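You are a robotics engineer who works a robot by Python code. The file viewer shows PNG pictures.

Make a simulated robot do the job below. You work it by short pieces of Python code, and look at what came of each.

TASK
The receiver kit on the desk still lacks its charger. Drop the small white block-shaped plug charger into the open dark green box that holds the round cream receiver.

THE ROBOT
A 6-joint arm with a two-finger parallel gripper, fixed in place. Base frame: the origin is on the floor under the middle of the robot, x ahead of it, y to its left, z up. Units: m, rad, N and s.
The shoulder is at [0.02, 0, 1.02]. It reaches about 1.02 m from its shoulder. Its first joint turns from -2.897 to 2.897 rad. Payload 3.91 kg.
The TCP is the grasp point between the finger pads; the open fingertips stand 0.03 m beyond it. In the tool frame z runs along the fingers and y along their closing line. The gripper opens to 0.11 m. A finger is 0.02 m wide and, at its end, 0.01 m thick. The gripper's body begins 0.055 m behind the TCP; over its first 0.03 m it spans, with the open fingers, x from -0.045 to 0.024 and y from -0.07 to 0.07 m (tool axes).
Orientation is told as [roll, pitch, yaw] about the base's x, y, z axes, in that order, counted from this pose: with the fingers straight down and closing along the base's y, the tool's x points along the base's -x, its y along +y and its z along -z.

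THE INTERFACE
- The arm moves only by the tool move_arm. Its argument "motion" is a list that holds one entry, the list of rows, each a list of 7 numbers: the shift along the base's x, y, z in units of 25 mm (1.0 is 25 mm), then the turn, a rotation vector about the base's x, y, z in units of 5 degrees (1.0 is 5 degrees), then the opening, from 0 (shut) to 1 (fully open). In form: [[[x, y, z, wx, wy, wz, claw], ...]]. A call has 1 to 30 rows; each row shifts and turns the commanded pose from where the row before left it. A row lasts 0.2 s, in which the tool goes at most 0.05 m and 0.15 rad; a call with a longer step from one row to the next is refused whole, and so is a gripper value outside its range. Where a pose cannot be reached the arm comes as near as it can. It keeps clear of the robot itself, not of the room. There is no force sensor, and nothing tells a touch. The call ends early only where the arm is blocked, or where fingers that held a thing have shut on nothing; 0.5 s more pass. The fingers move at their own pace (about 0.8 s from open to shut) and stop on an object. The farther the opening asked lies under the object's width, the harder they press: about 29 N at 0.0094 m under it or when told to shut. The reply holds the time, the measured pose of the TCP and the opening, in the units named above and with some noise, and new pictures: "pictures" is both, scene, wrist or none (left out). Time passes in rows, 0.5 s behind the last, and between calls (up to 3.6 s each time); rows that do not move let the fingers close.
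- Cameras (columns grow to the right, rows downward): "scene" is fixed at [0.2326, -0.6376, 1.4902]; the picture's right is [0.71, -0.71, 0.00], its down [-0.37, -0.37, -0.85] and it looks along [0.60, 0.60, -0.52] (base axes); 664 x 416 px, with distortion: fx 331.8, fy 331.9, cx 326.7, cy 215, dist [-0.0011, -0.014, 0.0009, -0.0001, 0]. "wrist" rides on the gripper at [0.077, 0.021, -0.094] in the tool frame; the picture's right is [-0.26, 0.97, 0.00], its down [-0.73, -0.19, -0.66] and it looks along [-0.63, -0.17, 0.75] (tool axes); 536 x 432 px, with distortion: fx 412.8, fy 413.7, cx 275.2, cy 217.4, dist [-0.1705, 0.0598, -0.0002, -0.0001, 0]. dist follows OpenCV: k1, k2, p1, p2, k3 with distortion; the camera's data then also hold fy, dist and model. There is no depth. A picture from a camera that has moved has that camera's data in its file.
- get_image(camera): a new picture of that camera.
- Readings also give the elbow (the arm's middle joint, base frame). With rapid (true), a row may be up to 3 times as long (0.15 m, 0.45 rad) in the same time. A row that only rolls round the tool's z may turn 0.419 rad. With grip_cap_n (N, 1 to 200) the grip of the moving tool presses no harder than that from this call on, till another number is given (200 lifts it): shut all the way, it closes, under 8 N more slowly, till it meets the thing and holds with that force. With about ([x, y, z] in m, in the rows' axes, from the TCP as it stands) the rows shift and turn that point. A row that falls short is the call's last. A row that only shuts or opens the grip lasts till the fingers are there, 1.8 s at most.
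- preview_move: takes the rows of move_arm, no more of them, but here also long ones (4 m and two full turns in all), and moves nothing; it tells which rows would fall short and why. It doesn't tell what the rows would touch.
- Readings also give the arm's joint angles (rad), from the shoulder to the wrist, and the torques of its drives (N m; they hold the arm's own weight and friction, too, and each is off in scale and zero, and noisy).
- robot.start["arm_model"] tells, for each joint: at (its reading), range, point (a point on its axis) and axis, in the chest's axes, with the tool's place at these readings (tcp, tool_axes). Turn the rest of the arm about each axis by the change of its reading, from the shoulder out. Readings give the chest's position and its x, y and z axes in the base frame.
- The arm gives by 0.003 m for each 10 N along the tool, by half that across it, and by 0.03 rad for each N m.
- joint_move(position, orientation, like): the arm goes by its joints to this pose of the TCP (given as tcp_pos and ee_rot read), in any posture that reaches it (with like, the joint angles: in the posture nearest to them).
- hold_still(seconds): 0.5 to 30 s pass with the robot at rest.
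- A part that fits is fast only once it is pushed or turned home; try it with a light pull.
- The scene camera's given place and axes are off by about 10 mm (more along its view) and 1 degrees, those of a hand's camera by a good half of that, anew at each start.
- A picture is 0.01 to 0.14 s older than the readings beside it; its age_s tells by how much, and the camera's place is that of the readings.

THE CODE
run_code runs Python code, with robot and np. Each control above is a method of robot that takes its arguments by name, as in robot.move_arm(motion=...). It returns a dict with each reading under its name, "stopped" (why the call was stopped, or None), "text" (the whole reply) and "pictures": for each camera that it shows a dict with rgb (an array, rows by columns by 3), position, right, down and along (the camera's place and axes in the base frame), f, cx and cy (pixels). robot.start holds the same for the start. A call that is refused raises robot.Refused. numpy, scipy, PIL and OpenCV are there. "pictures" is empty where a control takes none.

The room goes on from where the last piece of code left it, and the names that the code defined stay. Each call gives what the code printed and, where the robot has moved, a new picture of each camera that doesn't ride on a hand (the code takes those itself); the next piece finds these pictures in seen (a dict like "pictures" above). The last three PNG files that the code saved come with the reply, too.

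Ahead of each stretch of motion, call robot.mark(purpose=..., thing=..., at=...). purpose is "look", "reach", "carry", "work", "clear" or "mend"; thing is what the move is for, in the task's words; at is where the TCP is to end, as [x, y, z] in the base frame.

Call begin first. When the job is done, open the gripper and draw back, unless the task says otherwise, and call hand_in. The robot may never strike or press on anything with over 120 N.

Request:
begin()

```text
The code runs in /workdir/runs/start0.
time_s: 0.0
tcp_pos: [0.5314, -0.027, 1.0046]
ee_rot: [0.0, -0.001, -0.001]
width: 0.1104
joint angles: [0.054, 0.469, 0.0, 1.545, 0.0, 1.124, -0.052]
joint torques: [1.48, -18.65, 0.78, -6.67, 0.01, 0.09, -0.09]
elbow: [0.1848, -0.0089, 1.4063]
chest position: [0.0005, 0.0004, 1.0192]
chest axes: [[1.0, 0.0, 0.0], [0.0, 1.0, 0.0], [0.0, 0.0, 1.0]]
at 0 s; pictures: scene
```

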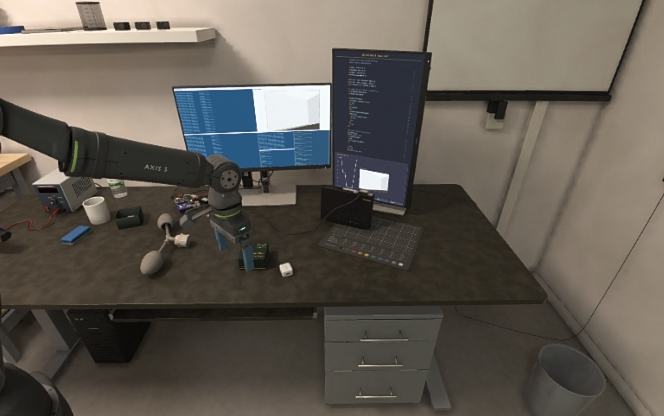

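```python
from PIL import Image
import cv2
print(robot.start.keys())
print(robot.start['text'])
print(robot.start['arm_model'])
s=robot.get_image(camera='scene'); w=robot.get_image(camera='wrist')
S=s['pictures']['scene']; W=w['pictures']['wrist']
for P in (S,W):
    print({k:v for k,v in P.items() if k!='rgb'})
Image.fromarray(S['rgb'][160:320,40:360]).resize((1280,640),Image.LANCZOS).save('s0.png')
Image.fromarray(W['rgb']).resize((1072,864),Image.LANCZOS).save('w0.png')
```

```text
dict_keys(['stopped', 'text', 'time_s', 'tcp_pos', 'ee_rot', 'width', 'joint angles', 'joint torques', 'elbow', 'chest position', 'chest axes', 'pictures', 'arm_model'])
time_s: 0.0
tcp_pos: [0.5314, -0.027, 1.0046]
ee_rot: [0.0, -0.001, -0.001]
width: 0.1104
joint angles: [0.054, 0.469, 0.0, 1.545, 0.0, 1.124, -0.052]
joint torques: [1.48, -18.65, 0.78, -6.67, 0.01, 0.09, -0.09]
elbow: [0.1848, -0.0089, 1.4063]
chest position: [0.0005, 0.0004, 1.0192]
chest axes: [[1.0, 0.0, 0.0], [0.0, 1.0, 0.0], [0.0, 0.0, 1.0]]
{'at': [0.05393, 0.47019, 0.0, 1.54392, -0.00017, 1.12486, -0.05236], 'range': [[-2.86234, 2.86234], [-1.46608, 2.05949], [0.0, 0.0], [0.03491, 2.6529], [-2.86234, 2.86234], [-2.00713, 2.00713], [-3.00197, 3.00197]], 'point': [[0.02, 0.0, -0.17], [0.02, 0.0, 0.0], [0.077, -0.0031, 0.1123], [0.1833, -0.0088, 0.388], [0.2859, -0.0143, 0.306], [0.5313, -0.0276, 0.1893], [0.5314, -0.0276, 0.1193]], 'axis': [[0.0, 0.0, -1.0], [0.0539, 0.9985, 0.0], [0.0, 0.0, 0.0], [0.0539, 0.9985, 0.0], [0.902, -0.0487, -0.4291], [0.0538, 0.9985, -0.0001], [0.0025, -0.0002, -1.0]], 'slides': [False, False, False, False, False, False, False], 'tcp': [0.5318, -0.0276, -0.0157], 'tool_axes': [[-1.0, 0.0015, -0.0025], [0.0015, 1.0, -0.0002], [0.0025, -0.0002, -1.0]]}
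{'position': array([ 0.2326, -0.6376,  1.4902]), 'right': array([ 0.7067, -0.7076,  0.    ]), 'down': array([-0.367 , -0.3665, -0.855 ]), 'along': array([ 0.6049,  0.6042, -0.5187]), 'f': 331.8, 'cx': 326.7, 'cy': 215.0, 'fy': 331.9, 'dist': array([-0.0011, -0.014 ,  0.0009, -0.0001,  0.    ]), 'model': 'radial', 'age_s': 0.071}
{'position': array([ 0.454 , -0.0054,  1.0981]), 'right': array([2.577e-01, 9.662e-01, 4.000e-04]), 'down': array([ 0.7288, -0.1947,  0.6566]), 'along': array([ 0.6345, -0.1689, -0.7543]), 'f': 412.8, 'cx': 275.2, 'cy': 217.4, 'fy': 413.7, 'dist': array([-1.705e-01,  5.980e-02, -2.000e-04, -1.000e-04,  0.000e+00]), 'model': 'radial', 'age_s': 0.051}
at 0 s; pictures: s0.png, w0.png
```

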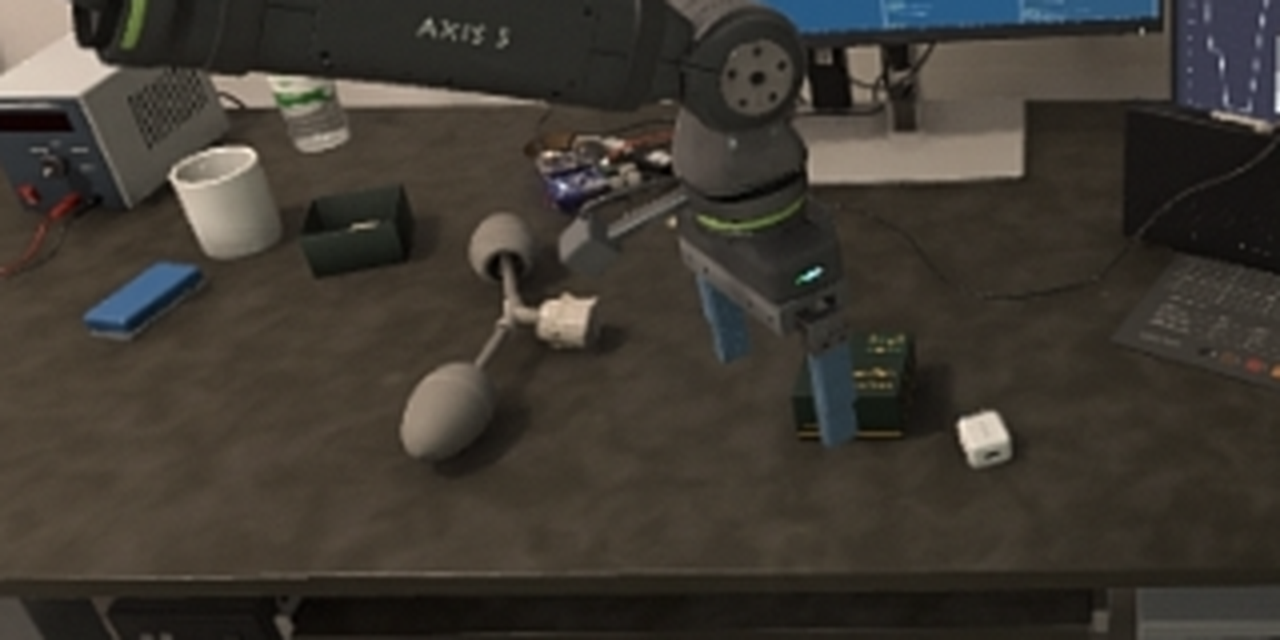

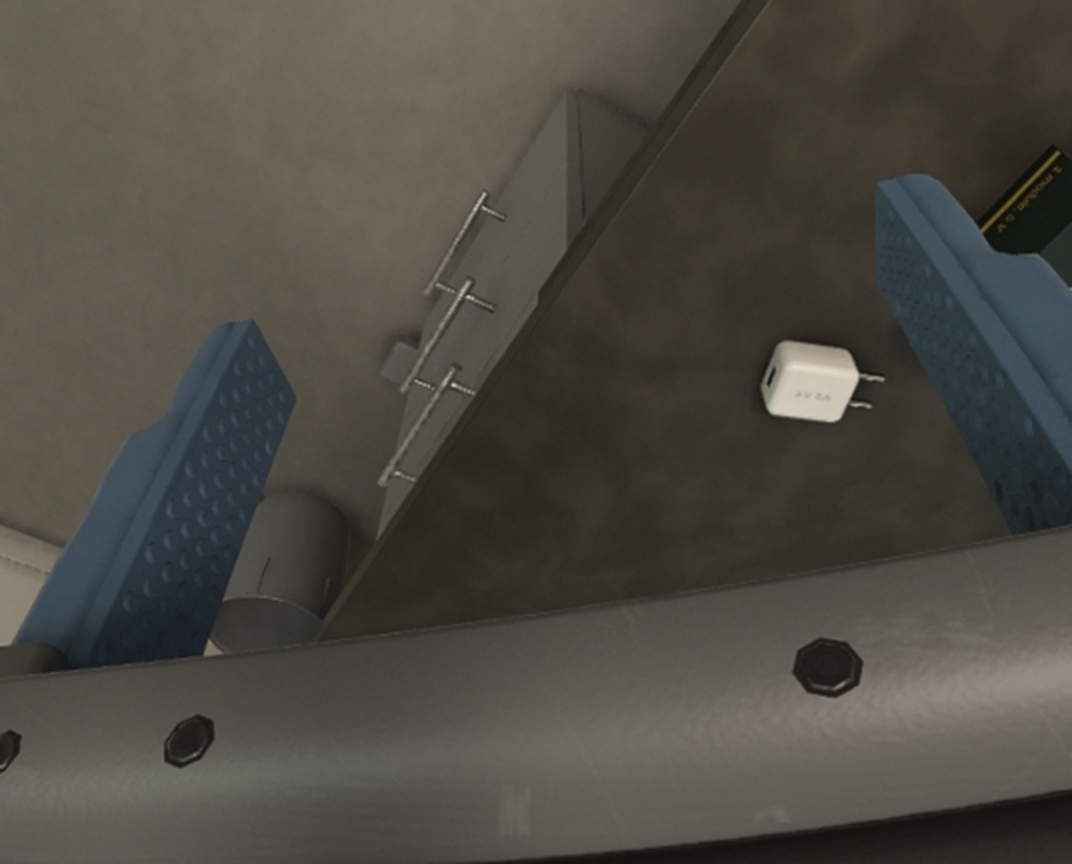

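```python
def ray(P,u,v):
    K=np.array([[P['f'],0,P['cx']],[0,P['fy'],P['cy']],[0,0,1]])
    n=cv2.undistortPointsIter(np.array([[[u,v]]],float),K,np.array(P['dist']),None,None,(cv2.TERM_CRITERIA_COUNT|cv2.TERM_CRITERIA_EPS,100,1e-9))[0,0]
    d=n[0]*np.array(P['right'])+n[1]*np.array(P['down'])+np.array(P['along'])
    return np.array(P['position']),d/np.linalg.norm(d)
def onz(P,u,v,z):
    o,d=ray(P,u,v); return o+d*(z-o[2])/d[2]
def proj(P,X):
    X=np.atleast_2d(X)-np.array(P['position'])
    R=np.array([P['right'],P['down'],P['along']])
    K=np.array([[P['f'],0,P['cx']],[0,P['fy'],P['cy']],[0,0,1]])
    return cv2.projectPoints((X@R.T).astype(float),np.zeros(3),np.zeros(3),K,np.array(P['dist']))[0][:,0]
def tri(*obs):
    A=np.zeros((3,3));b=np.zeros(3);rs=[]
    for P,u,v in obs:
        o,d=ray(P,u,v);M=np.eye(3)-np.outer(d,d);A+=M;b+=M@o;rs.append((M,o))
    X=np.linalg.solve(A,b)
    return X,[float(np.linalg.norm(M@(X-o))) for M,o in rs]
def avg(cam,n=8):
    Ps=[robot.get_image(camera=cam)['pictures'][cam] for _ in range(n)]
    P=dict(Ps[-1]); P['rgb']=np.mean([p['rgb'].astype(float) for p in Ps],0).round().astype(np.uint8); return P
def crop(P,x0,y0,x1,y1,k,name,gam=1.0):
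    im=P['rgb'][y0:y1,x0:x1].astype(float)/255
    im=(im**gam*255).astype(np.uint8)
    Image.fromarray(im).resize(((x1-x0)*k,(y1-y0)*k),Image.BICUBIC).save(name)
np.set_printoptions(precision=4,suppress=True)
print(tri((S,285.5,267),(W,406,191)))
S0=avg('scene',4); W0=avg('wrist',3)
crop(S0,100,190,160,240,16,'box.png',0.6)
crop(S0,230,230,310,290,12,'chg.png',0.7)
crop(W0,360,150,460,230,10,'wchg.png')
```

```text
(array([0.735 , 0.0596, 0.7701]), [0.003972896617821785, 0.00397289661782176])
at 0 s; pictures: box.png, chg.png, wchg.png
```

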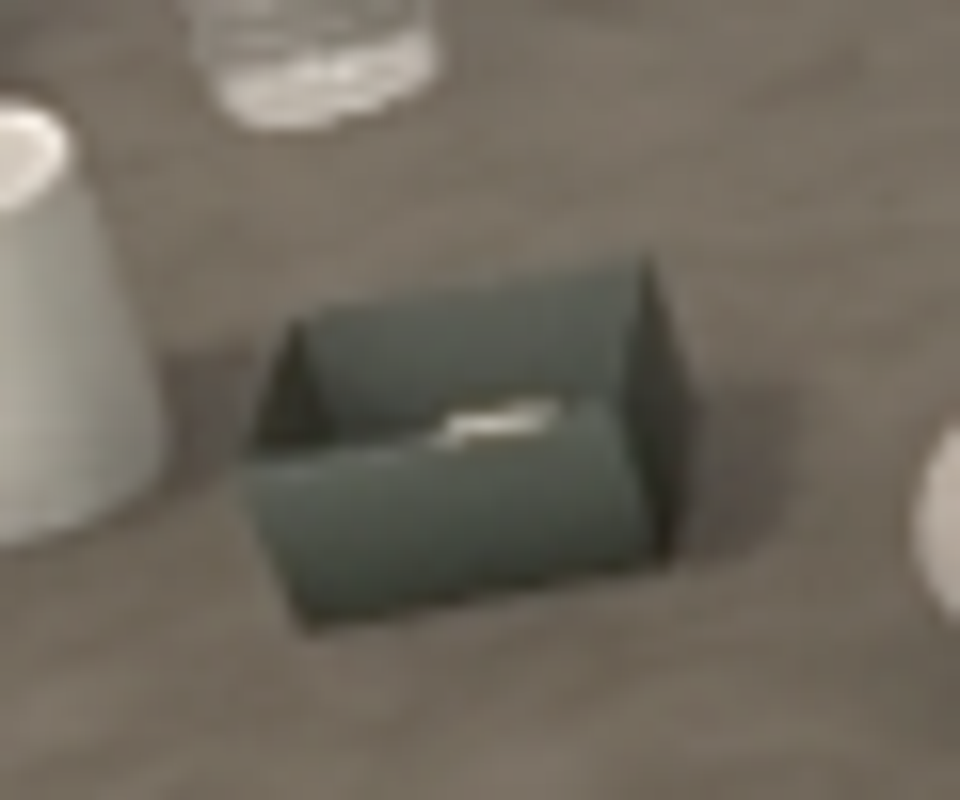

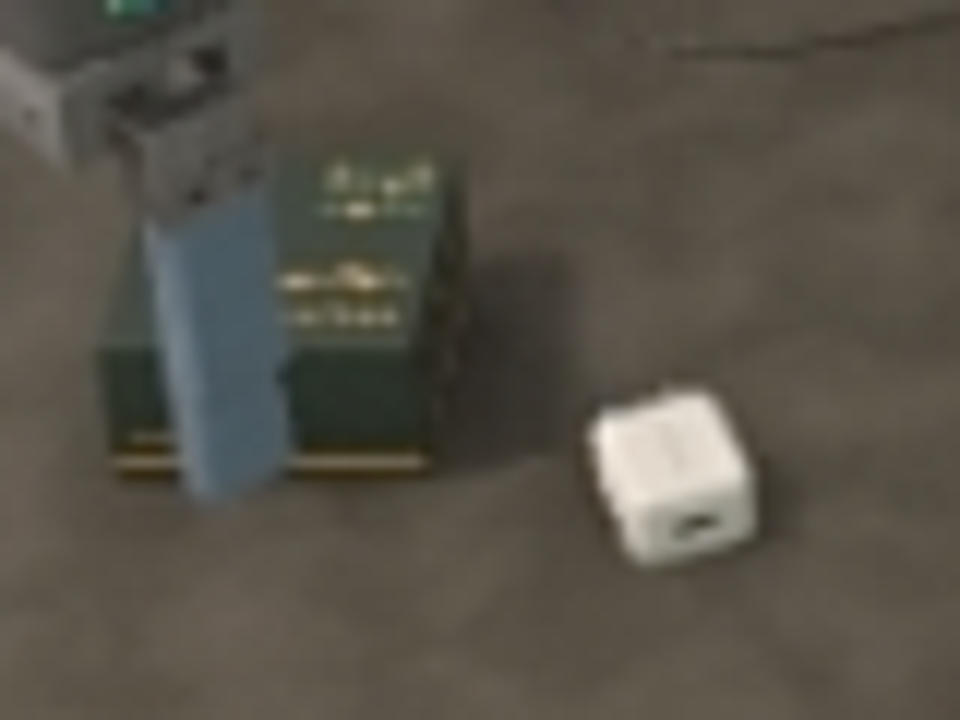

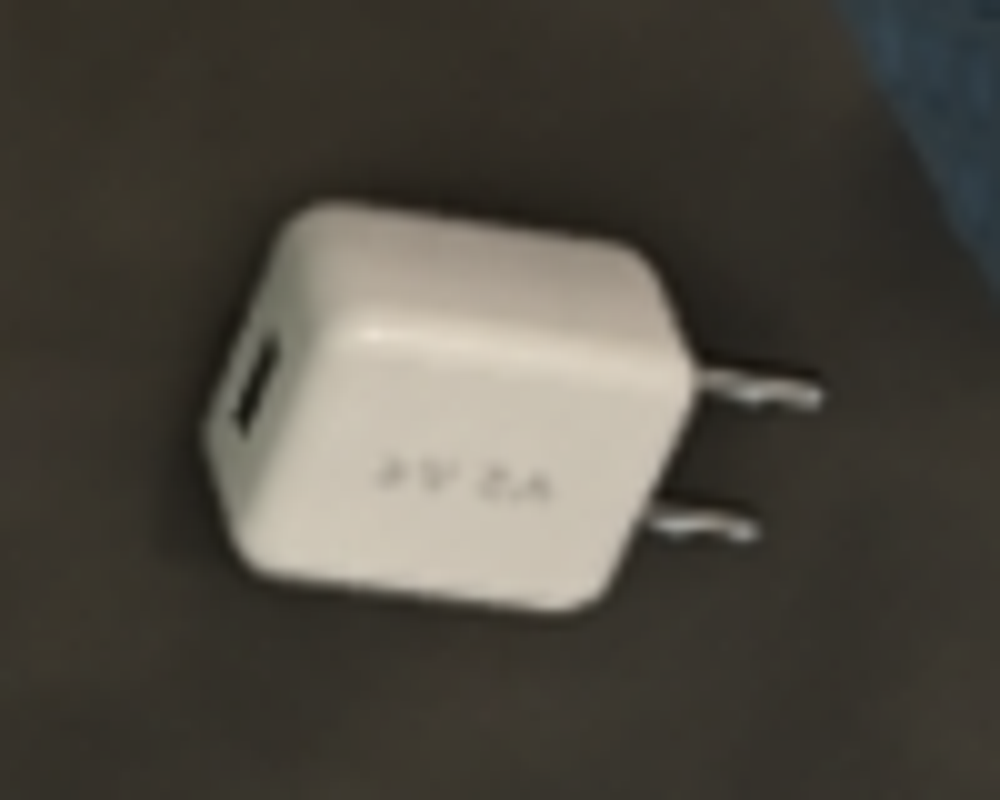

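```python
def c2p(x0,y0,k,pts): return [(x0+x/k-0.5,y0+y/k-0.5) for x,y in pts]
wt=c2p(360,150,10,[(335,325),(705,370),(590,620),(235,575)])
st=c2p(230,230,12,[(632,505),(588,412),(708,385),(758,478)])
for a,b in zip(wt,st): print(tri((W0,*a),(S0,*b)))
print('usb',tri((W0,*c2p(360,150,10,[(257,385)])[0]),(S0,*c2p(230,230,12,[(695,524)])[0])))
for z in (0.77,0.78):
    p=np.array([onz(W0,*a,z) for a in wt]);print(p,p.mean(0))
    for i in range(4):
        d=p[(i+1)%4]-p[i];print(np.linalg.norm(d),np.degrees(np.arctan2(d[1],d[0])))
print('bottom', [onz(W0,*a,0.745) for a in c2p(360,150,10,[(300,195),(640,240),(195,430)])])
print('prongs', [onz(W0,*a,0.758) for a in c2p(360,150,10,[(825,395),(760,532)])])
rim=c2p(100,190,16,[(243,468),(615,402),(648,255),(297,318)])
bot=c2p(100,190,16,[(303,637),(672,567),(695,410)])
print([onz(S0,*a,0.745) for a in bot])
for z in (0.79,0.8,0.81): print(z,np.array([onz(S0,*a,z) for a in rim]))
print('lid',[onz(S0,*a,0.745) for a in c2p(230,230,12,[(112,480),(432,478),(470,280)])])
print('desk edge',[onz(S0,*a,0.745) for a in [(40,304),(360,302),(546,298)]],[onz(W0,*a,0.745) for a in [(385,0),(163,318)]])
```

```text
(array([0.712 , 0.0457, 0.7762]), [0.0013296673073856828, 0.0013296673073859057])
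(array([0.725 , 0.0814, 0.7792]), [0.0018045913636514925, 0.0018045913636516731])
(array([0.7579, 0.0696, 0.7764]), [0.0019300560355217287, 0.0019300560355217954])
(array([0.7456, 0.0336, 0.772 ]), [0.0017223568898827905, 0.0017223568898828085])
usb (array([0.7274, 0.0391, 0.764 ]), [0.0013719996694823333, 0.001371999669482311])
[[0.7152 0.0464 0.77  ]
 [0.7305 0.0833 0.77  ]
 [0.7613 0.0704 0.77  ]
 [0.7451 0.0335 0.77  ]] [0.738  0.0584 0.77  ]
0.03999911450304436 67.60946400149116
0.033439396633602646 -22.806520214893524
0.04026530572853365 -113.6207165053143
0.03257788982474815 156.73061163927554
[[0.7073 0.0448 0.78  ]
 [0.722  0.0806 0.78  ]
 [0.7519 0.0681 0.78  ]
 [0.7363 0.0323 0.78  ]] [0.7294 0.0565 0.78  ]
0.03878000098573126 67.60946400149093
0.032420213560344226 -22.80652021489366
0.039038079098587426 -113.62071650531409
0.03158496419766054 156.7306116392756
bottom [array([0.7172, 0.048 , 0.745 ]), array([0.7321, 0.0835, 0.745 ]), array([0.7455, 0.034 , 0.745 ])]
prongs [array([0.7472, 0.0994, 0.758 ]), array([0.7646, 0.0922, 0.758 ])]
[array([0.4265, 0.7495, 0.745 ]), array([0.5051, 0.7168, 0.745 ]), array([0.5384, 0.794 , 0.745 ])]
0.79 [[0.429  0.7593 0.79  ]
 [0.5069 0.7262 0.79  ]
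 [0.5407 0.7999 0.79  ]
 [0.463  0.8307 0.79  ]]
0.8 [[0.4262 0.7394 0.8   ]
 [0.503  0.7068 0.8   ]
 [0.5363 0.7793 0.8   ]
 [0.4597 0.8098 0.8   ]]
0.81 [[0.4234 0.7194 0.81  ]
 [0.499  0.6873 0.81  ]
 [0.5319 0.7588 0.81  ]
 [0.4564 0.7888 0.81  ]]
lid [array([0.6369, 0.1895, 0.745 ]), array([0.7017, 0.1258, 0.745 ]), array([0.7642, 0.1924, 0.745 ])]
desk edge [array([0.1223, 0.4785, 0.745 ]), array([ 0.8142, -0.1989,  0.745 ]), array([ 1.2309, -0.594 ,  0.745 ])] [array([0.5489, 0.0615, 0.745 ]), array([ 0.8986, -0.2958,  0.745 ])]
at 0 s; pictures: none, as the robot has not moved
```

```python
from scipy.spatial.transform import Rotation as Rot
from scipy.optimize import least_squares
AM=robot.start['arm_model']; CH=np.array(robot.start['chest position'])
R0=np.diag([-1.,1,-1])
def fk(q):
    p=np.array(AM['tcp']);R=np.array(AM['tool_axes']).T
    for i in range(6,-1,-1):
        a=np.array(AM['axis'][i])
        if np.linalg.norm(a)<.5: continue
        Q=Rot.from_rotvec(a/np.linalg.norm(a)*(q[i]-AM['at'][i])).as_matrix();c=np.array(AM['point'][i])
        p=c+Q@(p-c);R=Q@R
    return p+CH,R
def ik(p,R,q0=None):
    idx=[0,1,3,4,5,6];q0=np.array(AM['at'] if q0 is None else q0,float)
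    lo=np.array(AM['range'])[idx,0];hi=np.array(AM['range'])[idx,1]
    def f(x):
        q=np.zeros(7);q[idx]=x;pp,RR=fk(q)
        return np.r_[pp-p,0.3*Rot.from_matrix(RR@R.T).as_rotvec()]
    r=least_squares(f,np.clip(q0[idx],lo+1e-4,hi-1e-4),bounds=(lo,hi));q=np.zeros(7);q[idx]=r.x
    return q,np.linalg.norm(r.fun)
def ori(yaw,tilt): return Rot.from_euler('xyz',[0,-np.radians(tilt),np.radians(yaw)]).as_matrix()@R0
print(ori(67,28))
for t in (15,20,25,28,30,35,40):
    for z in (0.785,0.85,0.9):
        print(t,z,*ik(np.array([0.478,0.758,z]),ori(66,t),[-1,1.2,0,0.6,0,1,0]))
print(ik(np.array([0.73,0.05,0.785]),ori(67,30)))
crop(S0,50,170,210,290,7,'nb.png',0.75)
print('mug',onz(S0,100,220,0.745),onz(S0,93.7,201,0.835),onz(S0,104.5,199.5,0.835),onz(S0,82.5,203.5,0.835))
print('anemo',onz(S0,165,222,0.78),onz(S0,152,263,0.78),onz(S0,182,240,0.77))
```

```text
[[-0.345  -0.9205  0.1834]
 [-0.8128  0.3907  0.4322]
 [-0.4695  0.     -0.8829]]
15 0.785 [-1.0196  1.5989  0.      0.0349  0.0359  1.2265 -0.1392] 0.012024388974931112
15 0.85 [-1.0196  1.5204  0.      0.0349  0.0351  1.3052 -0.1363] 0.011705121780806942
15 0.9 [-1.0196  1.4605  0.      0.0349  0.0347  1.3599 -0.1342] 0.014337466636573452
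20 0.785 [-1.0168  1.5784  0.      0.0887  0.0509  1.1287 -0.1488] 1.1696927474603113e-09
20 0.85 [-1.0168  1.4917  0.      0.1032  0.0493  1.2008 -0.1449] 1.5555024662692517e-07
20 0.9 [-1.0168  1.4633  0.      0.0363  0.0478  1.2961 -0.14  ] 3.501978547253621e-07
25 0.785 [-1.014   1.4783  0.      0.3136  0.0731  0.9181 -0.1696] 9.154394240305937e-08
25 0.85 [-1.014   1.3905  0.      0.3272  0.0693  0.9922 -0.1631] 2.6661146640793447e-11
25 0.9 [-1.014   1.3416  0.      0.2995  0.0662  1.0686 -0.157 ] 7.768684017848761e-09
28 0.785 [-1.0123  1.4415  0.      0.4032  0.0898  0.8142 -0.1852] 3.09629306629773e-11
28 0.85 [-1.0123  1.3519  0.      0.4183  0.0841  0.8884 -0.1766] 7.14096118784505e-10
28 0.9 [-1.0123  1.2988  0.      0.3976  0.0796  0.9619 -0.169 ] 1.70034120340621e-08
30 0.785 [-1.0112  1.4216  0.      0.4542  0.103   0.749  -0.1976] 4.275371692161123e-08
30 0.85 [-1.0112  1.3308  0.      0.4705  0.0956  0.8232 -0.1872] 9.929826589334848e-13
30 0.9 [-1.0112  1.2755  0.      0.4532  0.0898  0.8954 -0.1783] 3.929632367783054e-11
35 0.785 [-1.0085  1.3833  0.      0.5613  0.1465  0.5959 -0.2393] 6.340117184553984e-12
35 0.85 [-1.0085  1.2893  0.      0.5811  0.1324  0.6694 -0.2218] 1.023404857298879e-09
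35 0.9 [-1.0085  1.2295  0.      0.5704  0.1219  0.7392 -0.2081] 8.56928377342013e-10
40 0.785 [-1.0058  1.3574  0.      0.6473  0.2153  0.4531 -0.3065] 1.3563496582852716e-12
40 0.85 [-1.0058  1.26    0.      0.6712  0.1876  0.5251 -0.2751] 6.648814217865979e-14
40 0.9 [-1.0058  1.1963  0.      0.6659  0.1681  0.5929 -0.2521] 4.295245381765046e-15
(array([ 0.0669,  1.132 ,  0.    ,  1.0764,  0.6683,  0.8665, -1.6617]), np.float64(5.478773638710022e-14))
mug [0.3939 0.8828 0.745 ] [0.3989 0.8828 0.835 ] [0.4346 0.8651 0.835 ] [0.3604 0.8919 0.835 ]
anemo [0.5668 0.6088 0.78  ] [0.4309 0.3844 0.78  ] [0.5649 0.4562 0.77  ]
at 0 s; pictures: nb.png
```

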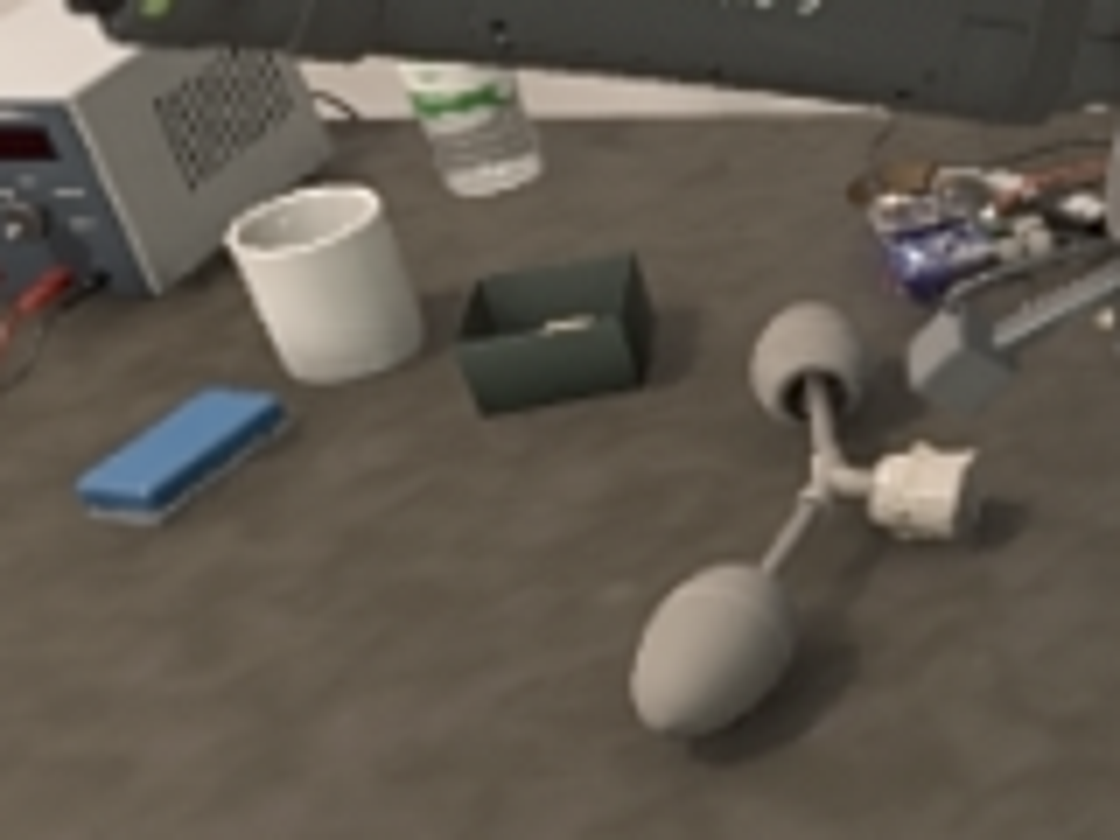

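```python
cmd={'p':np.array(robot.start['tcp_pos'],float),'R':ori(0,0),'c':1.0}
def prof(n,a=0.25):
    t=(np.arange(n)+.5)/n; v=np.minimum(1,np.minimum(t,1-t)/a); return np.cumsum(v)/v.sum()
def mkrows(poses):
    rows=[];p,R=cmd['p'],cmd['R']
    for pp,RR,c in poses:
        rows.append([*((pp-p)/0.025),*(np.degrees(Rot.from_matrix(RR@R.T).as_rotvec())/5),c]);p,R=pp,RR
    return [[[float(x) for x in r] for r in rows]]
def line(p,R,c,n):
    rv=Rot.from_matrix(R@cmd['R'].T).as_rotvec()
    return [(cmd['p']+s*(p-cmd['p']),Rot.from_rotvec(s*rv).as_matrix()@cmd['R'],float(np.clip(cmd['c']+s*(c-cmd['c']),0,1))) for s in prof(n)]
def go(poses,**kw):
    r=robot.move_arm(motion=mkrows(poses),**kw)
    cmd['p'],cmd['R'],cmd['c']=poses[-1]
    print(r['text'],'\nstopped',r['stopped'],'cmd',cmd['p']);return r
Rg=ori(67,25)
pg=np.array([0.735,0.058,0.766])-0.021*Rg[:,2]
pre=pg-0.075*Rg[:,2]
ps=line(pre,Rg,0.62,13)
print(pg,pre,robot.preview_move(motion=mkrows(ps))['text'])
robot.mark(purpose='reach',thing='small white plug charger',at=pg.tolist())
r=go(ps,pictures='both')
W1=avg('wrist',3);S1=avg('scene',3)
crop(W1,0,0,536,432,2,'w1.png');crop(S1,40,160,360,320,4,'s1.png',0.8)
```

```text
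[0.7315 0.0498 0.785 ] [0.7191 0.0207 0.853 ] every row is in reach
time_s: 3.0
tcp_pos: [0.7202, 0.0216, 0.8535]
ee_rot: [-0.002, -0.443, 1.166]
width: 0.0678
joint angles: [0.087, 1.009, 0.0, 1.098, 0.518, 0.955, -1.541]
joint torques: [1.37, -30.27, 0.24, -6.0, 0.44, 0.05, -0.08]
elbow: [0.361, -0.0325, 1.2686]
joints allow a turn about the tool's z of: [4.538, -1.396]
chest position: [0.0006, 0.0004, 1.0192]
chest axes: [[1.0, 0.0, -0.0001], [0.0, 1.0, 0.0], [0.0001, 0.0, 1.0]] 
stopped None cmd [0.7191 0.0207 0.853 ]
at 3 s; pictures: scene, w1.png, s1.png
```

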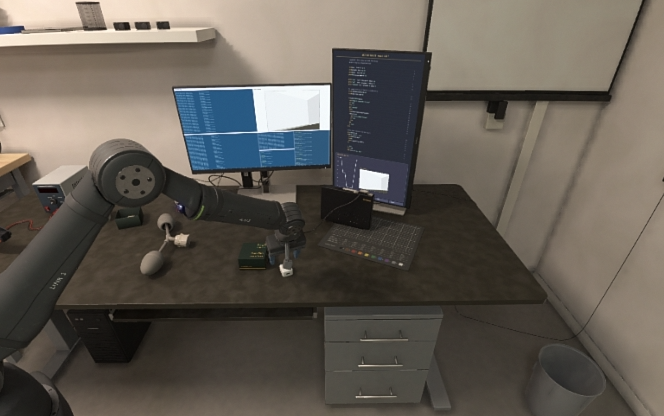

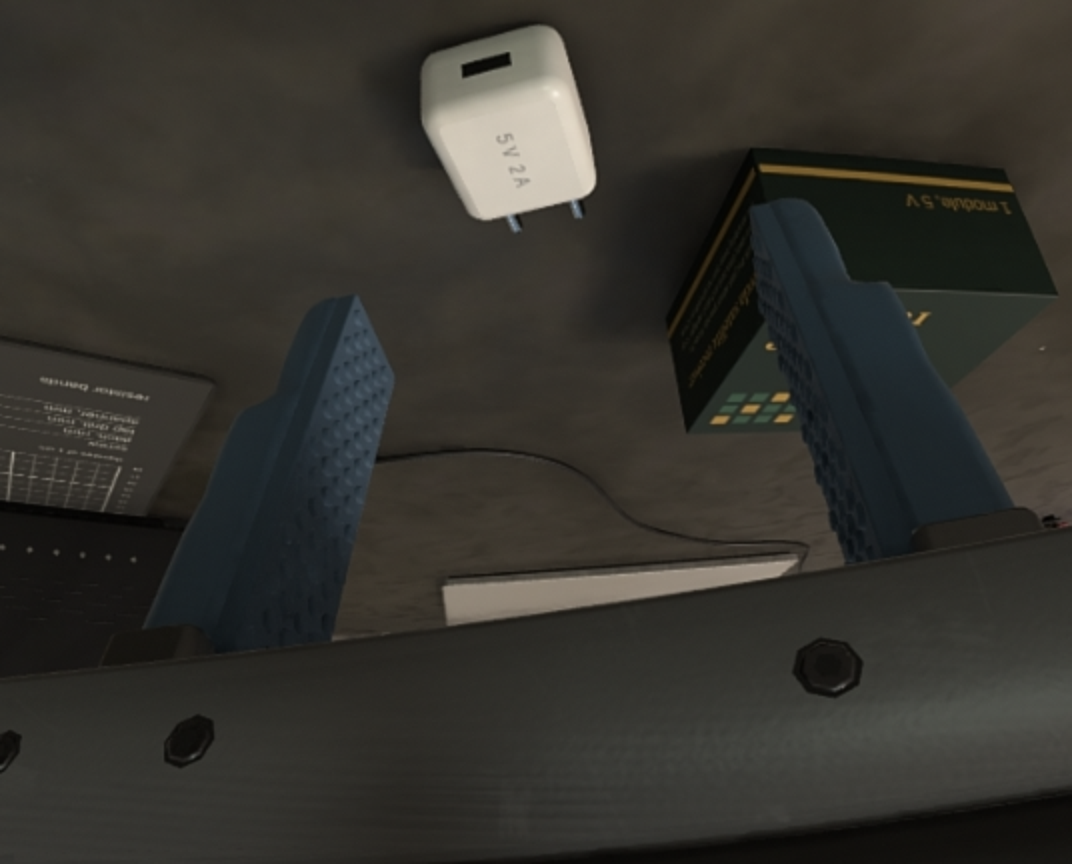

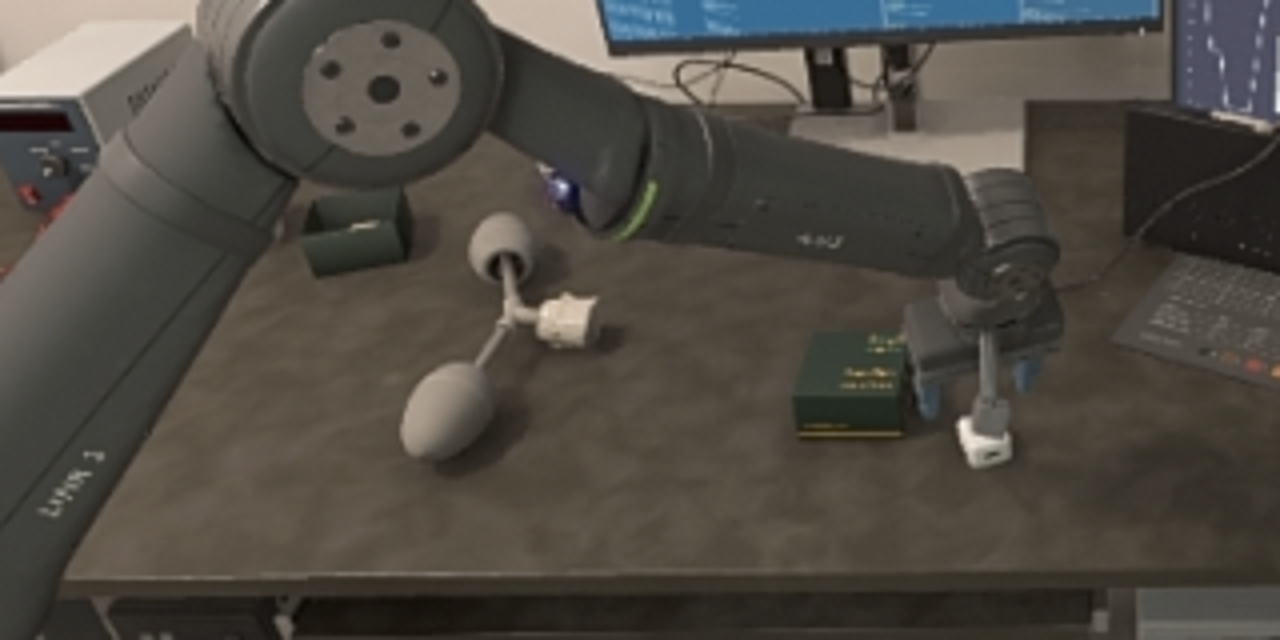

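```python
def toolpose(r): return np.array(r['tcp_pos']),Rot.from_euler('xyz',r['ee_rot']).as_matrix()@R0
p1,R1=toolpose(r);p0,R00=toolpose(robot.start)
for P,p,R,wd,ob in ((W0,p0,R00,0.1104,[(252,320),(297,398),(877,183),(879,283)]),(W1,p1,R1,0.0678,[(356,295),(395,378),(751,207),(757,300)])):
    T=np.array([[.01,-wd/2,.03],[-.01,-wd/2,.03],[.01,wd/2,.03],[-.01,wd/2,.03]])
    print((proj(P,p+T@R.T)+.5)*2,ob)
h=lambda x,y:(x/2-.5,y/2-.5)
g=lambda x,y:c2p(360,150,10,[(x,y)])[0]
F={'usb':(g(257,385),h(486.5,65)),'prongL':(g(825,395),h(579,217)),'prongR':(g(760,532),h(517,231)),'5':(g(393,473),h(505,139)),'A':(g(535,490),h(521,183)),'lidcorner':(h(1056,144),h(1004,169))}
for k,(a,b) in F.items(): print(k,tri((W0,*a),(W1,*b)))
print('lid corner near',tri((W1,*h(753,148)),(S0,*c2p(230,230,12,[(432,478)])[0])))
crop(W1,190,0,320,130,7,'c1.png')
crop(W1,130,80,430,220,4,'f1.png',0.6)
crop(W0,90,60,536,220,3,'f0.png',0.7)
```

```text
[[244.0011 343.4736]
 [291.4081 423.4476]
 [855.4916 200.4774]
 [859.7553 301.5571]] [(252, 320), (297, 398), (877, 183), (879, 283)]
[[347.5231 314.3297]
 [389.6662 400.1336]
 [731.7221 223.5436]
 [746.1373 323.1222]] [(356, 295), (395, 378), (751, 207), (757, 300)]
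usb (array([0.7387, 0.0406, 0.7463]), [0.0011580392602089612, 0.0011580392602090269])
prongL (array([0.7554, 0.1024, 0.7465]), [0.0013330279921740177, 0.001333027992173919])
prongR (array([0.7736, 0.0951, 0.746 ]), [0.0015365653687192905, 0.001536565368719186])
5 (array([0.744 , 0.0523, 0.7586]), [0.001196537786546474, 0.0011965377865463943])
A (array([0.751 , 0.0675, 0.7581]), [0.0009259071557059509, 0.0009259071557059419])
lidcorner (array([0.6412, 0.1897, 0.7368]), [0.001989925994128145, 0.0019899259941278708])
lid corner near (array([0.7058, 0.1313, 0.7337]), [0.004323385293962238, 0.004323385293962301])
at 3 s; pictures: c1.png, f1.png, f0.png
```

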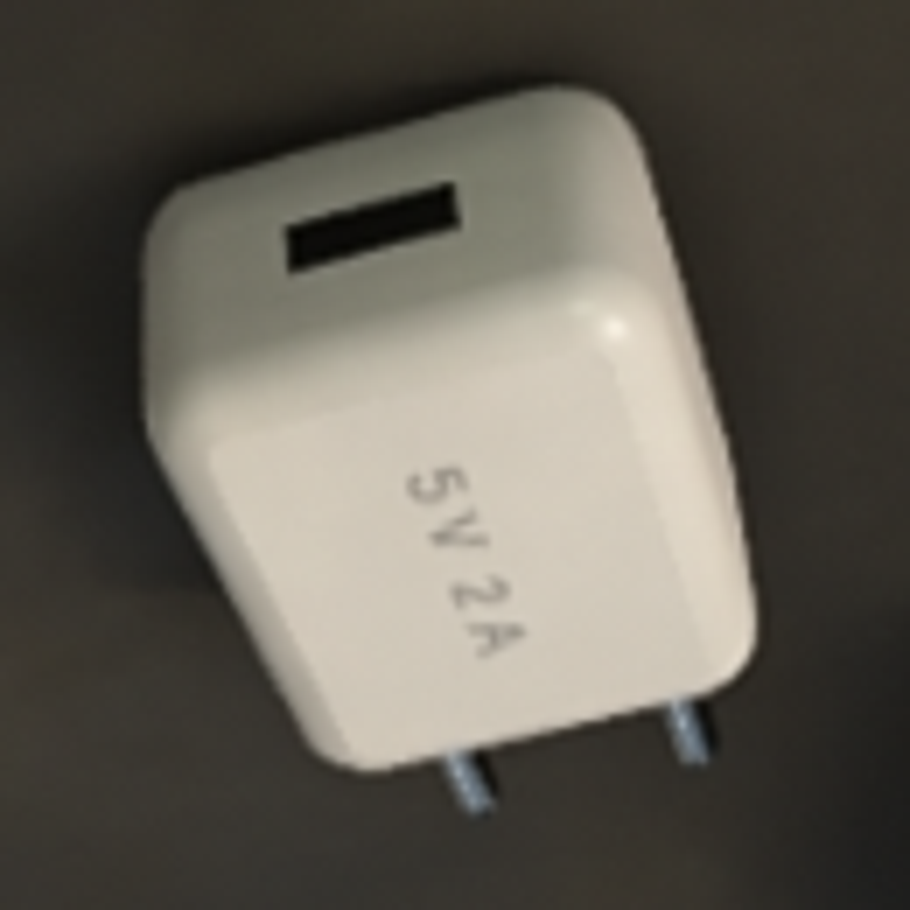

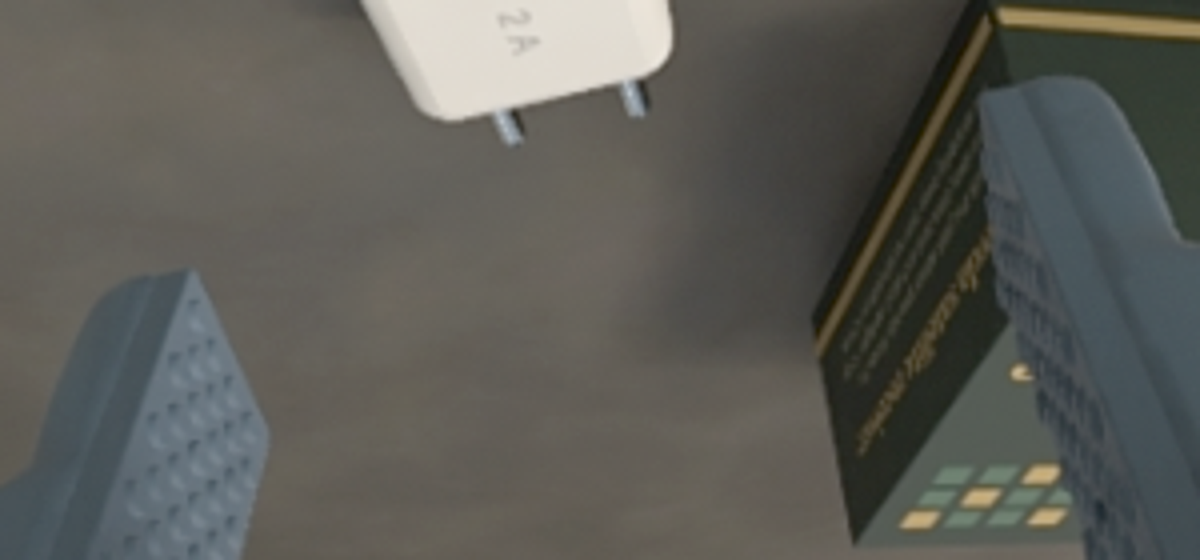

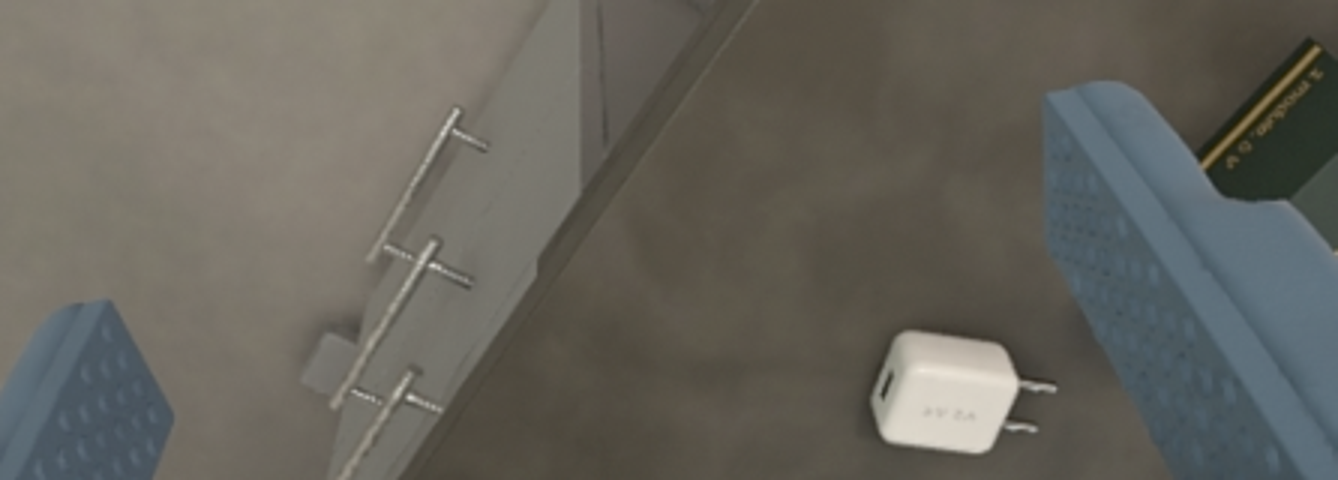

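```python
def adj(P,x):
    Q=dict(P);A=np.array([P['right'],P['down'],P['along']]).T
    Q['position']=np.array(P['position'])+A@x[:3];B=A@Rot.from_rotvec(x[3:6]).as_matrix()
    Q['right'],Q['down'],Q['along']=B.T;return Q
known=[]
def tips(p,R,wd): return p+np.array([[.01,-wd/2,.03],[-.01,-wd/2,.03],[.01,wd/2,.03],[-.01,wd/2,.03]])@R.T
for X,uv in zip(tips(p0,R00,.1102),c2p(90,60,3,[(108,300),(175,418),(1044,94),(1048,247)])): known.append(('w',W0,X,uv,1.5))
for X,uv in zip(tips(p1,R1,.068),c2p(130,80,4,[(193,269),(270,436),(979,94)])): known.append(('w',W1,X,uv,1.5))
# fingertips in the scene picture
known.append(('s',S0,p0+R00@np.array([0,-.063,.03]),c2p(230,230,12,[(245,492)])[0],1.0))
known.append(('s',S0,p0+R00@np.array([0,.055,.03]),c2p(40,160,4,[(736,358)])[0],1.0))
c1=lambda x,y:c2p(190,0,7,[(x,y)])[0]; sc=lambda x,y:c2p(230,230,12,[(x,y)])[0]
pts={'usb':[('w',W0,g(257,385)),('w',W1,c1(373,228)),('s',S0,sc(695,524))],
'pL':[('w',W0,g(822,395)),('w',W1,c1(701,758))],'pR':[('w',W0,g(757,532)),('w',W1,c1(485,805))],
'5':[('w',W0,g(393,473)),('w',W1,c1(437,488))],'A':[('w',W0,g(535,490)),('w',W1,c1(497,638))],
'mid':[('w',W0,g(464,481)),('w',W1,c1(468,566)),('s',S0,sc(670,445))],
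'lidA':[('w',W0,c2p(90,60,3,[(1311,37)])[0]),('w',W1,h(1004,169)),('s',S0,sc(112,480))],
'lidB':[('w',W1,h(753,148)),('s',S0,sc(432,478))],
'lidAt':[('w',W1,h(1057,295)),('s',S0,sc(98,345))],
'lidCt':[('w',W1,h(688,433)),('s',S0,sc(452,150))],
'mat':[('w',W1,h(216,381)),('s',S0,c2p(40,160,4,[(1113,341)])[0])],
'stand':[('w',W1,h(442,586)),('s',S0,c2p(40,160,4,[(1023,174)])[0])]}
def BA(pts,known):
    names=list(pts);X0=np.array([tri(*[(P,*uv) for _,P,uv in pts[n]])[0] for n in names])
    def f(x):
        cam={'w':x[:6],'s':x[6:12]};X=x[12:].reshape(-1,3)
        res=[x[:3]/.004,x[3:6]/.008,x[6:9]/.01,x[9:12]/.015]
        for c,P,Xk,uv,sg in known: res.append((proj(adj(P,cam[c]),Xk)[0]-uv)/sg)
        for n,Xi in zip(names,X):
            for c,P,uv in pts[n]: res.append((proj(adj(P,cam[c]),Xi)[0]-uv)/(1.0 if c=='w' else .5))
        return np.concatenate(res)
    o=least_squares(f,np.r_[np.zeros(12),X0.ravel()],x_scale=0.01)
    sd=np.sqrt(np.diag(np.linalg.inv(o.jac.T@o.jac)))
    print('cost',o.cost,'w',o.x[:6],'s',o.x[6:12]);print(o.fun.round(1))
    for n,Xi,s_ in zip(names,o.x[12:].reshape(-1,3),sd[12:].reshape(-1,3)): print(n,Xi,s_)
    return o.x[:6],o.x[6:12],dict(zip(names,o.x[12:].reshape(-1,3)))
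xw,xs,X=BA(pts,known)
```

```text
cost 8.44245013937031 w [-0.0024  0.002   0.0024 -0.0087  0.0032 -0.0119] s [-0.0049 -0.0039 -0.0091 -0.0061  0.0153  0.0042]
[-0.6  0.5  0.6 -1.1  0.4 -1.5 -0.5 -0.4 -0.9 -0.4  1.   0.3 -0.4  0.1
  0.3  1.5 -0.4 -0.2 -0.8  0.3 -0.1 -1.   0.8  0.8  0.3 -1.3 -0.4 -0.4
 -0.5 -0.2  0.1  0.3  0.1 -0.   0.2  0.3 -0.  -0.1 -0.   0.  -0.2 -0.6
 -0.1  0.3  0.   0.   0.  -0.   0.1  0.1  0.  -0.1  0.1  0.2  0.2  0.
  0.4  0.5  0.1  0.3  0.  -0.1 -0.3  0.1 -0.  -0.1 -0.1 -0.3 -0.   0.1
 -0.   0.3  0.1 -0.1  0.3 -0.3 -0.1 -0.1 -0.1 -0.2  0.2  0.   0.3  0. ]
usb [0.74   0.0379 0.7531] [0.0014 0.0018 0.0028]
pL [0.7557 0.0985 0.7528] [0.0013 0.0022 0.0024]
pR [0.7729 0.0913 0.7527] [0.0016 0.0023 0.0025]
5 [0.7451 0.0495 0.7648] [0.0014 0.0019 0.0025]
A [0.7517 0.0644 0.7643] [0.0014 0.002  0.0024]
mid [0.7483 0.0569 0.7647] [0.0014 0.002  0.0024]
lidA [0.6444 0.1847 0.7397] [0.0009 0.0018 0.0016]
lidB [0.7059 0.1142 0.7458] [0.0017 0.0058 0.0052]
lidAt [0.6452 0.1799 0.7908] [0.0009 0.0037 0.0019]
lidCt [0.7736 0.1867 0.7886] [0.0031 0.0067 0.0034]
mat [0.9405 0.0985 0.7333] [0.0074 0.0049 0.005 ]
stand [1.0743 0.3789 0.7516] [0.0094 0.0107 0.0052]
at 3 s; pictures: none, as the robot has not moved
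```

```python
pg=np.array([0.7483,0.057,0.756])-0.023*Rg[:,2]-np.array([.0008,.0008,0])
robot.mark(purpose='reach',thing='small white plug charger',at=pg.tolist())
a=cmd['p'].copy();ctrl=pg-0.04*Rg[:,2]
ps=[((1-s)**2*a+2*s*(1-s)*ctrl+s*s*pg,Rg,0.62-0.08*s) for s in prof(7)]
ps+=[(pg,Rg,0.54),(pg,Rg,0.0)]
r=go(ps,pictures='both',grip_cap_n=22)
rg=r
W2=avg('wrist',2);S2=avg('scene',2)
crop(W2,0,0,536,432,2,'w2.png');crop(S2,220,200,340,300,8,'s2.png',0.8)
```

```text
time_s: 6.2
tcp_pos: [0.7436, 0.0492, 0.7758]
ee_rot: [0.002, -0.438, 1.165]
width: 0.0353
joint angles: [0.045, 1.171, 0.0, 0.998, 0.541, 0.887, -1.539]
joint torques: [1.38, -31.15, 0.38, -6.06, 0.32, 0.11, -0.01]
elbow: [0.3941, -0.0171, 1.2128]
joints allow a turn about the tool's z of: [4.538, -1.396]
chest position: [0.0005, 0.0004, 1.0192]
chest axes: [[1.0, 0.0, 0.0], [0.0, 1.0, 0.0], [0.0, 0.0, 1.0]] 
stopped None cmd [0.7437 0.0473 0.7768]
at 6 s; pictures: scene, w2.png, s2.png
```

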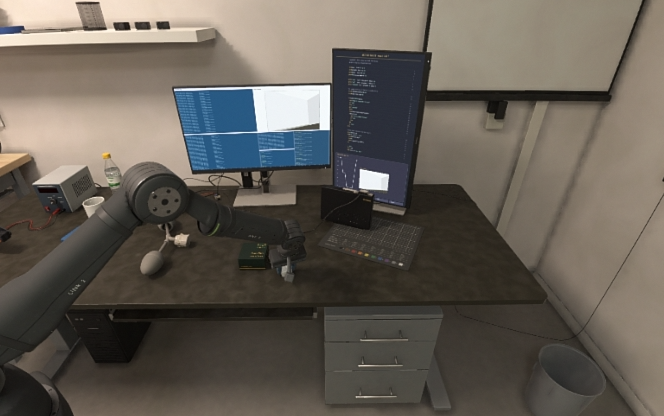

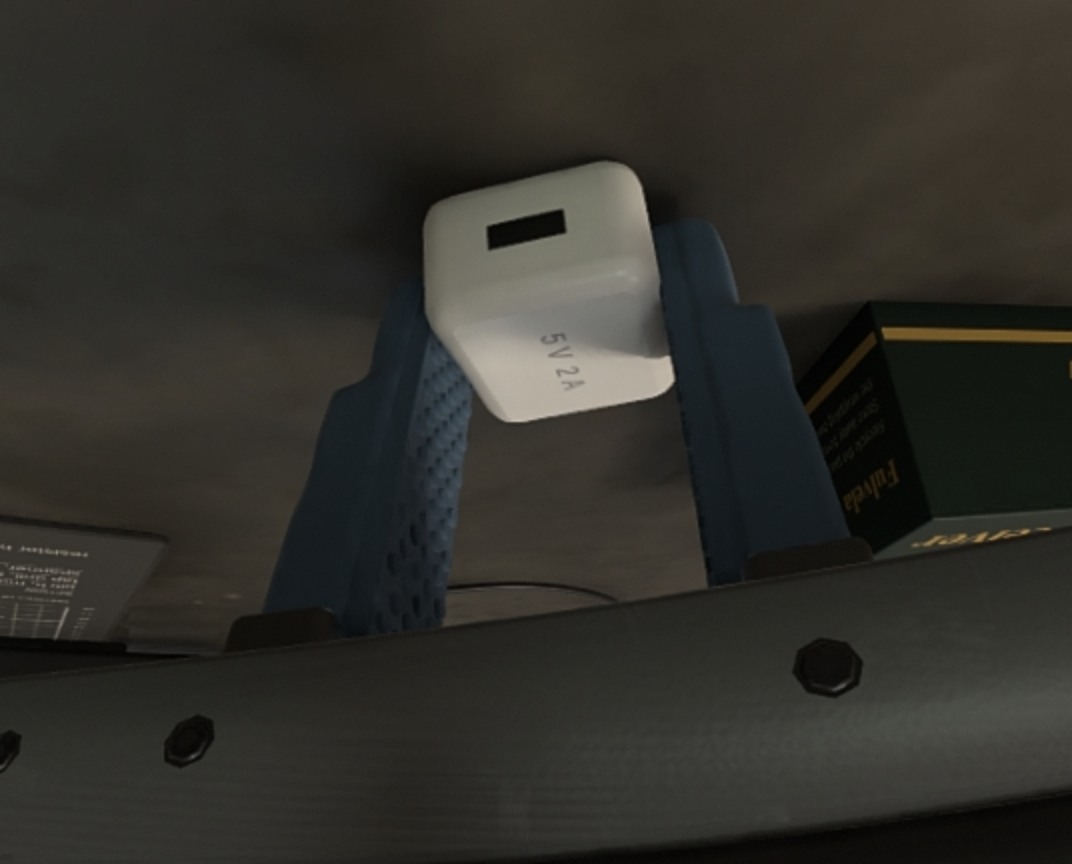

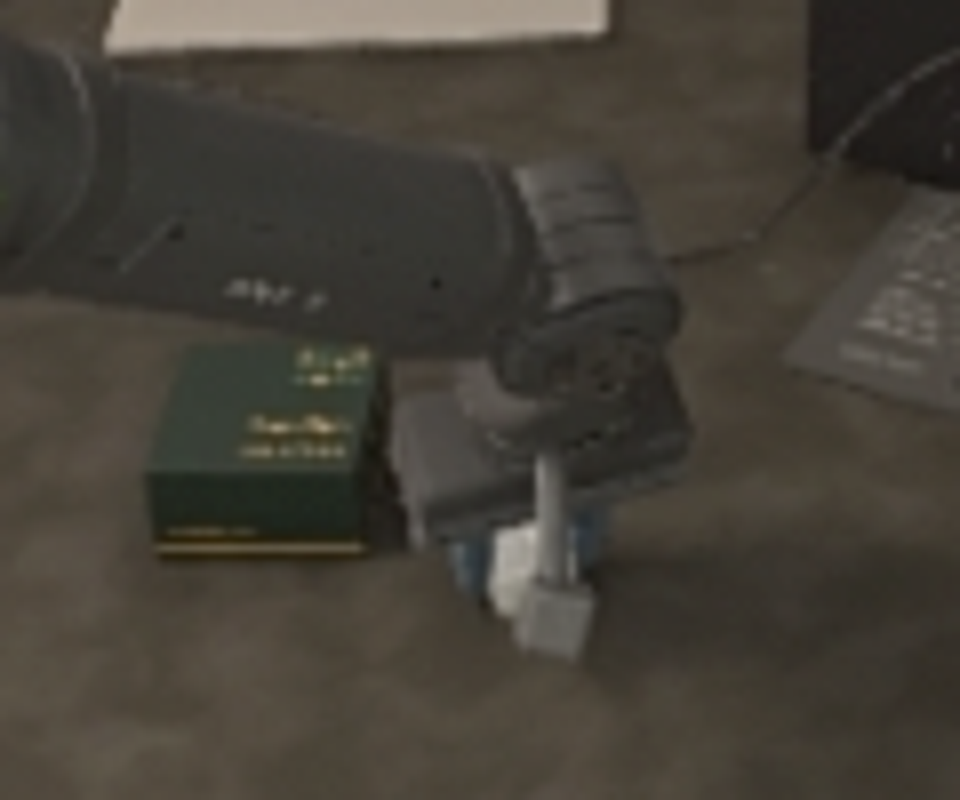

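```python
pts2={k:list(v) for k,v in pts.items()}
pts2['lidB'].append(('w',W2,h(870,300)))
pts2['lidBt']=[('w',W2,h(932,517)),('s',S0,sc(412,345))]
pts2['mat'].append(('w',W2,h(169,538)))
xw,xs,X=BA(pts2,known)
Sa=adj(S0,xs)
print(np.array([onz(Sa,*a,0.74) for a in bot]))
for z in (0.785,0.79,0.795):
    B=np.array([onz(Sa,*a,z) for a in rim]);print(z,B,B.mean(0))
B=np.array([onz(Sa,*a,0.79) for a in rim]);bc=B.mean(0)
for i in range(4):
    d=B[(i+1)%4]-B[i];print(np.linalg.norm(d),np.degrees(np.arctan2(d[1],d[0])))
def wcam(p,R):
    p2,R2=toolpose(rg);Q=adj(W2,xw);D=R@R2.T
    Q['position']=p+D@(Q['position']-p2)
    for k in('right','down','along'):Q[k]=D@Q[k]
    return Q
fw=np.array([np.cos(np.radians(66)),np.sin(np.radians(66)),0])
Rb=ori(66,25)
hov=bc-0.055*fw;hov[2]=0.885
print(hov,proj(wcam(hov,Rb),B)*2)
```

```text
cost 10.163828968825221 w [-0.0023  0.0018  0.0023 -0.0097  0.0028 -0.0125] s [-0.0048 -0.0037 -0.0054 -0.0065  0.0144  0.0052]
[-0.6  0.5  0.6 -1.2  0.3 -1.6 -0.5 -0.4 -0.5 -0.4  1.   0.3 -0.4  0.
  0.3  1.4 -0.4 -0.1 -0.8  0.4 -0.1 -1.   0.8  0.7  0.3 -1.2 -0.5 -0.4
 -0.6 -0.2  0.1  0.2  0.2 -0.   0.6  0.2 -0.  -0.1 -0.   0.1 -0.2 -0.6
 -0.1  0.3 -0.  -0.  -0.   0.   0.   0.1  0.  -0.   0.1  0.1  0.2  0.1
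  0.8  0.4  0.2  0.3  0.1 -0.2 -0.1  0.1 -0.4 -0.1 -0.6 -0.   0.2  0.1
 -0.   0.1 -0.   0.3  0.2 -0.2  0.5 -0.5  0.1  0.7 -1.1 -0.  -0.4 -0.6
  0.3  0.   0.5  0.1  0.  -0.   0.1 -0.2]
usb [0.7399 0.0377 0.7535] [0.0014 0.0017 0.0026]
pL [0.7557 0.0983 0.7531] [0.0013 0.0021 0.0022]
pR [0.7729 0.0911 0.753 ] [0.0016 0.0022 0.0024]
5 [0.745  0.0493 0.7651] [0.0014 0.0018 0.0023]
A [0.7516 0.0643 0.7646] [0.0014 0.0019 0.0022]
mid [0.7482 0.0567 0.765 ] [0.0014 0.0019 0.0023]
lidA [0.6445 0.1846 0.7398] [0.0008 0.0017 0.0015]
lidB [0.7073 0.1188 0.7417] [0.0007 0.0024 0.0016]
lidAt [0.6453 0.1802 0.7907] [0.0008 0.0037 0.0019]
lidCt [0.7736 0.1868 0.7887] [0.0031 0.0067 0.0034]
mat [0.9315 0.0932 0.7399] [0.0037 0.0023 0.0019]
stand [1.0706 0.375  0.7535] [0.0089 0.01   0.0047]
lidBt [0.7079 0.1195 0.7897] [0.0007 0.0033 0.001 ]
[[0.4405 0.7448 0.74  ]
 [0.5187 0.7109 0.74  ]
 [0.5529 0.7867 0.74  ]]
0.785 [[0.4433 0.7549 0.785 ]
 [0.5207 0.7207 0.785 ]
 [0.5555 0.7928 0.785 ]
 [0.4781 0.8248 0.785 ]] [0.4994 0.7733 0.785 ]
0.79 [[0.4417 0.7452 0.79  ]
 [0.5187 0.7112 0.79  ]
 [0.5532 0.7827 0.79  ]
 [0.4764 0.8145 0.79  ]] [0.4975 0.7634 0.79  ]
0.795 [[0.4402 0.7354 0.795 ]
 [0.5166 0.7016 0.795 ]
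 [0.5509 0.7727 0.795 ]
 [0.4746 0.8042 0.795 ]] [0.4956 0.7535 0.795 ]
0.08410112564744451 -23.824488325783328
0.07941718569942245 64.2633382860984
0.0831064504324949 157.51472517289184
0.0775174339090446 -116.53614992661267
[0.4751 0.7131 0.885 ] [[724.0629  -4.9832]
 [355.0319  90.6334]
 [456.7253 279.4143]
 [725.4894 216.4079]]
at 6 s; pictures: none, as the robot has not moved
```

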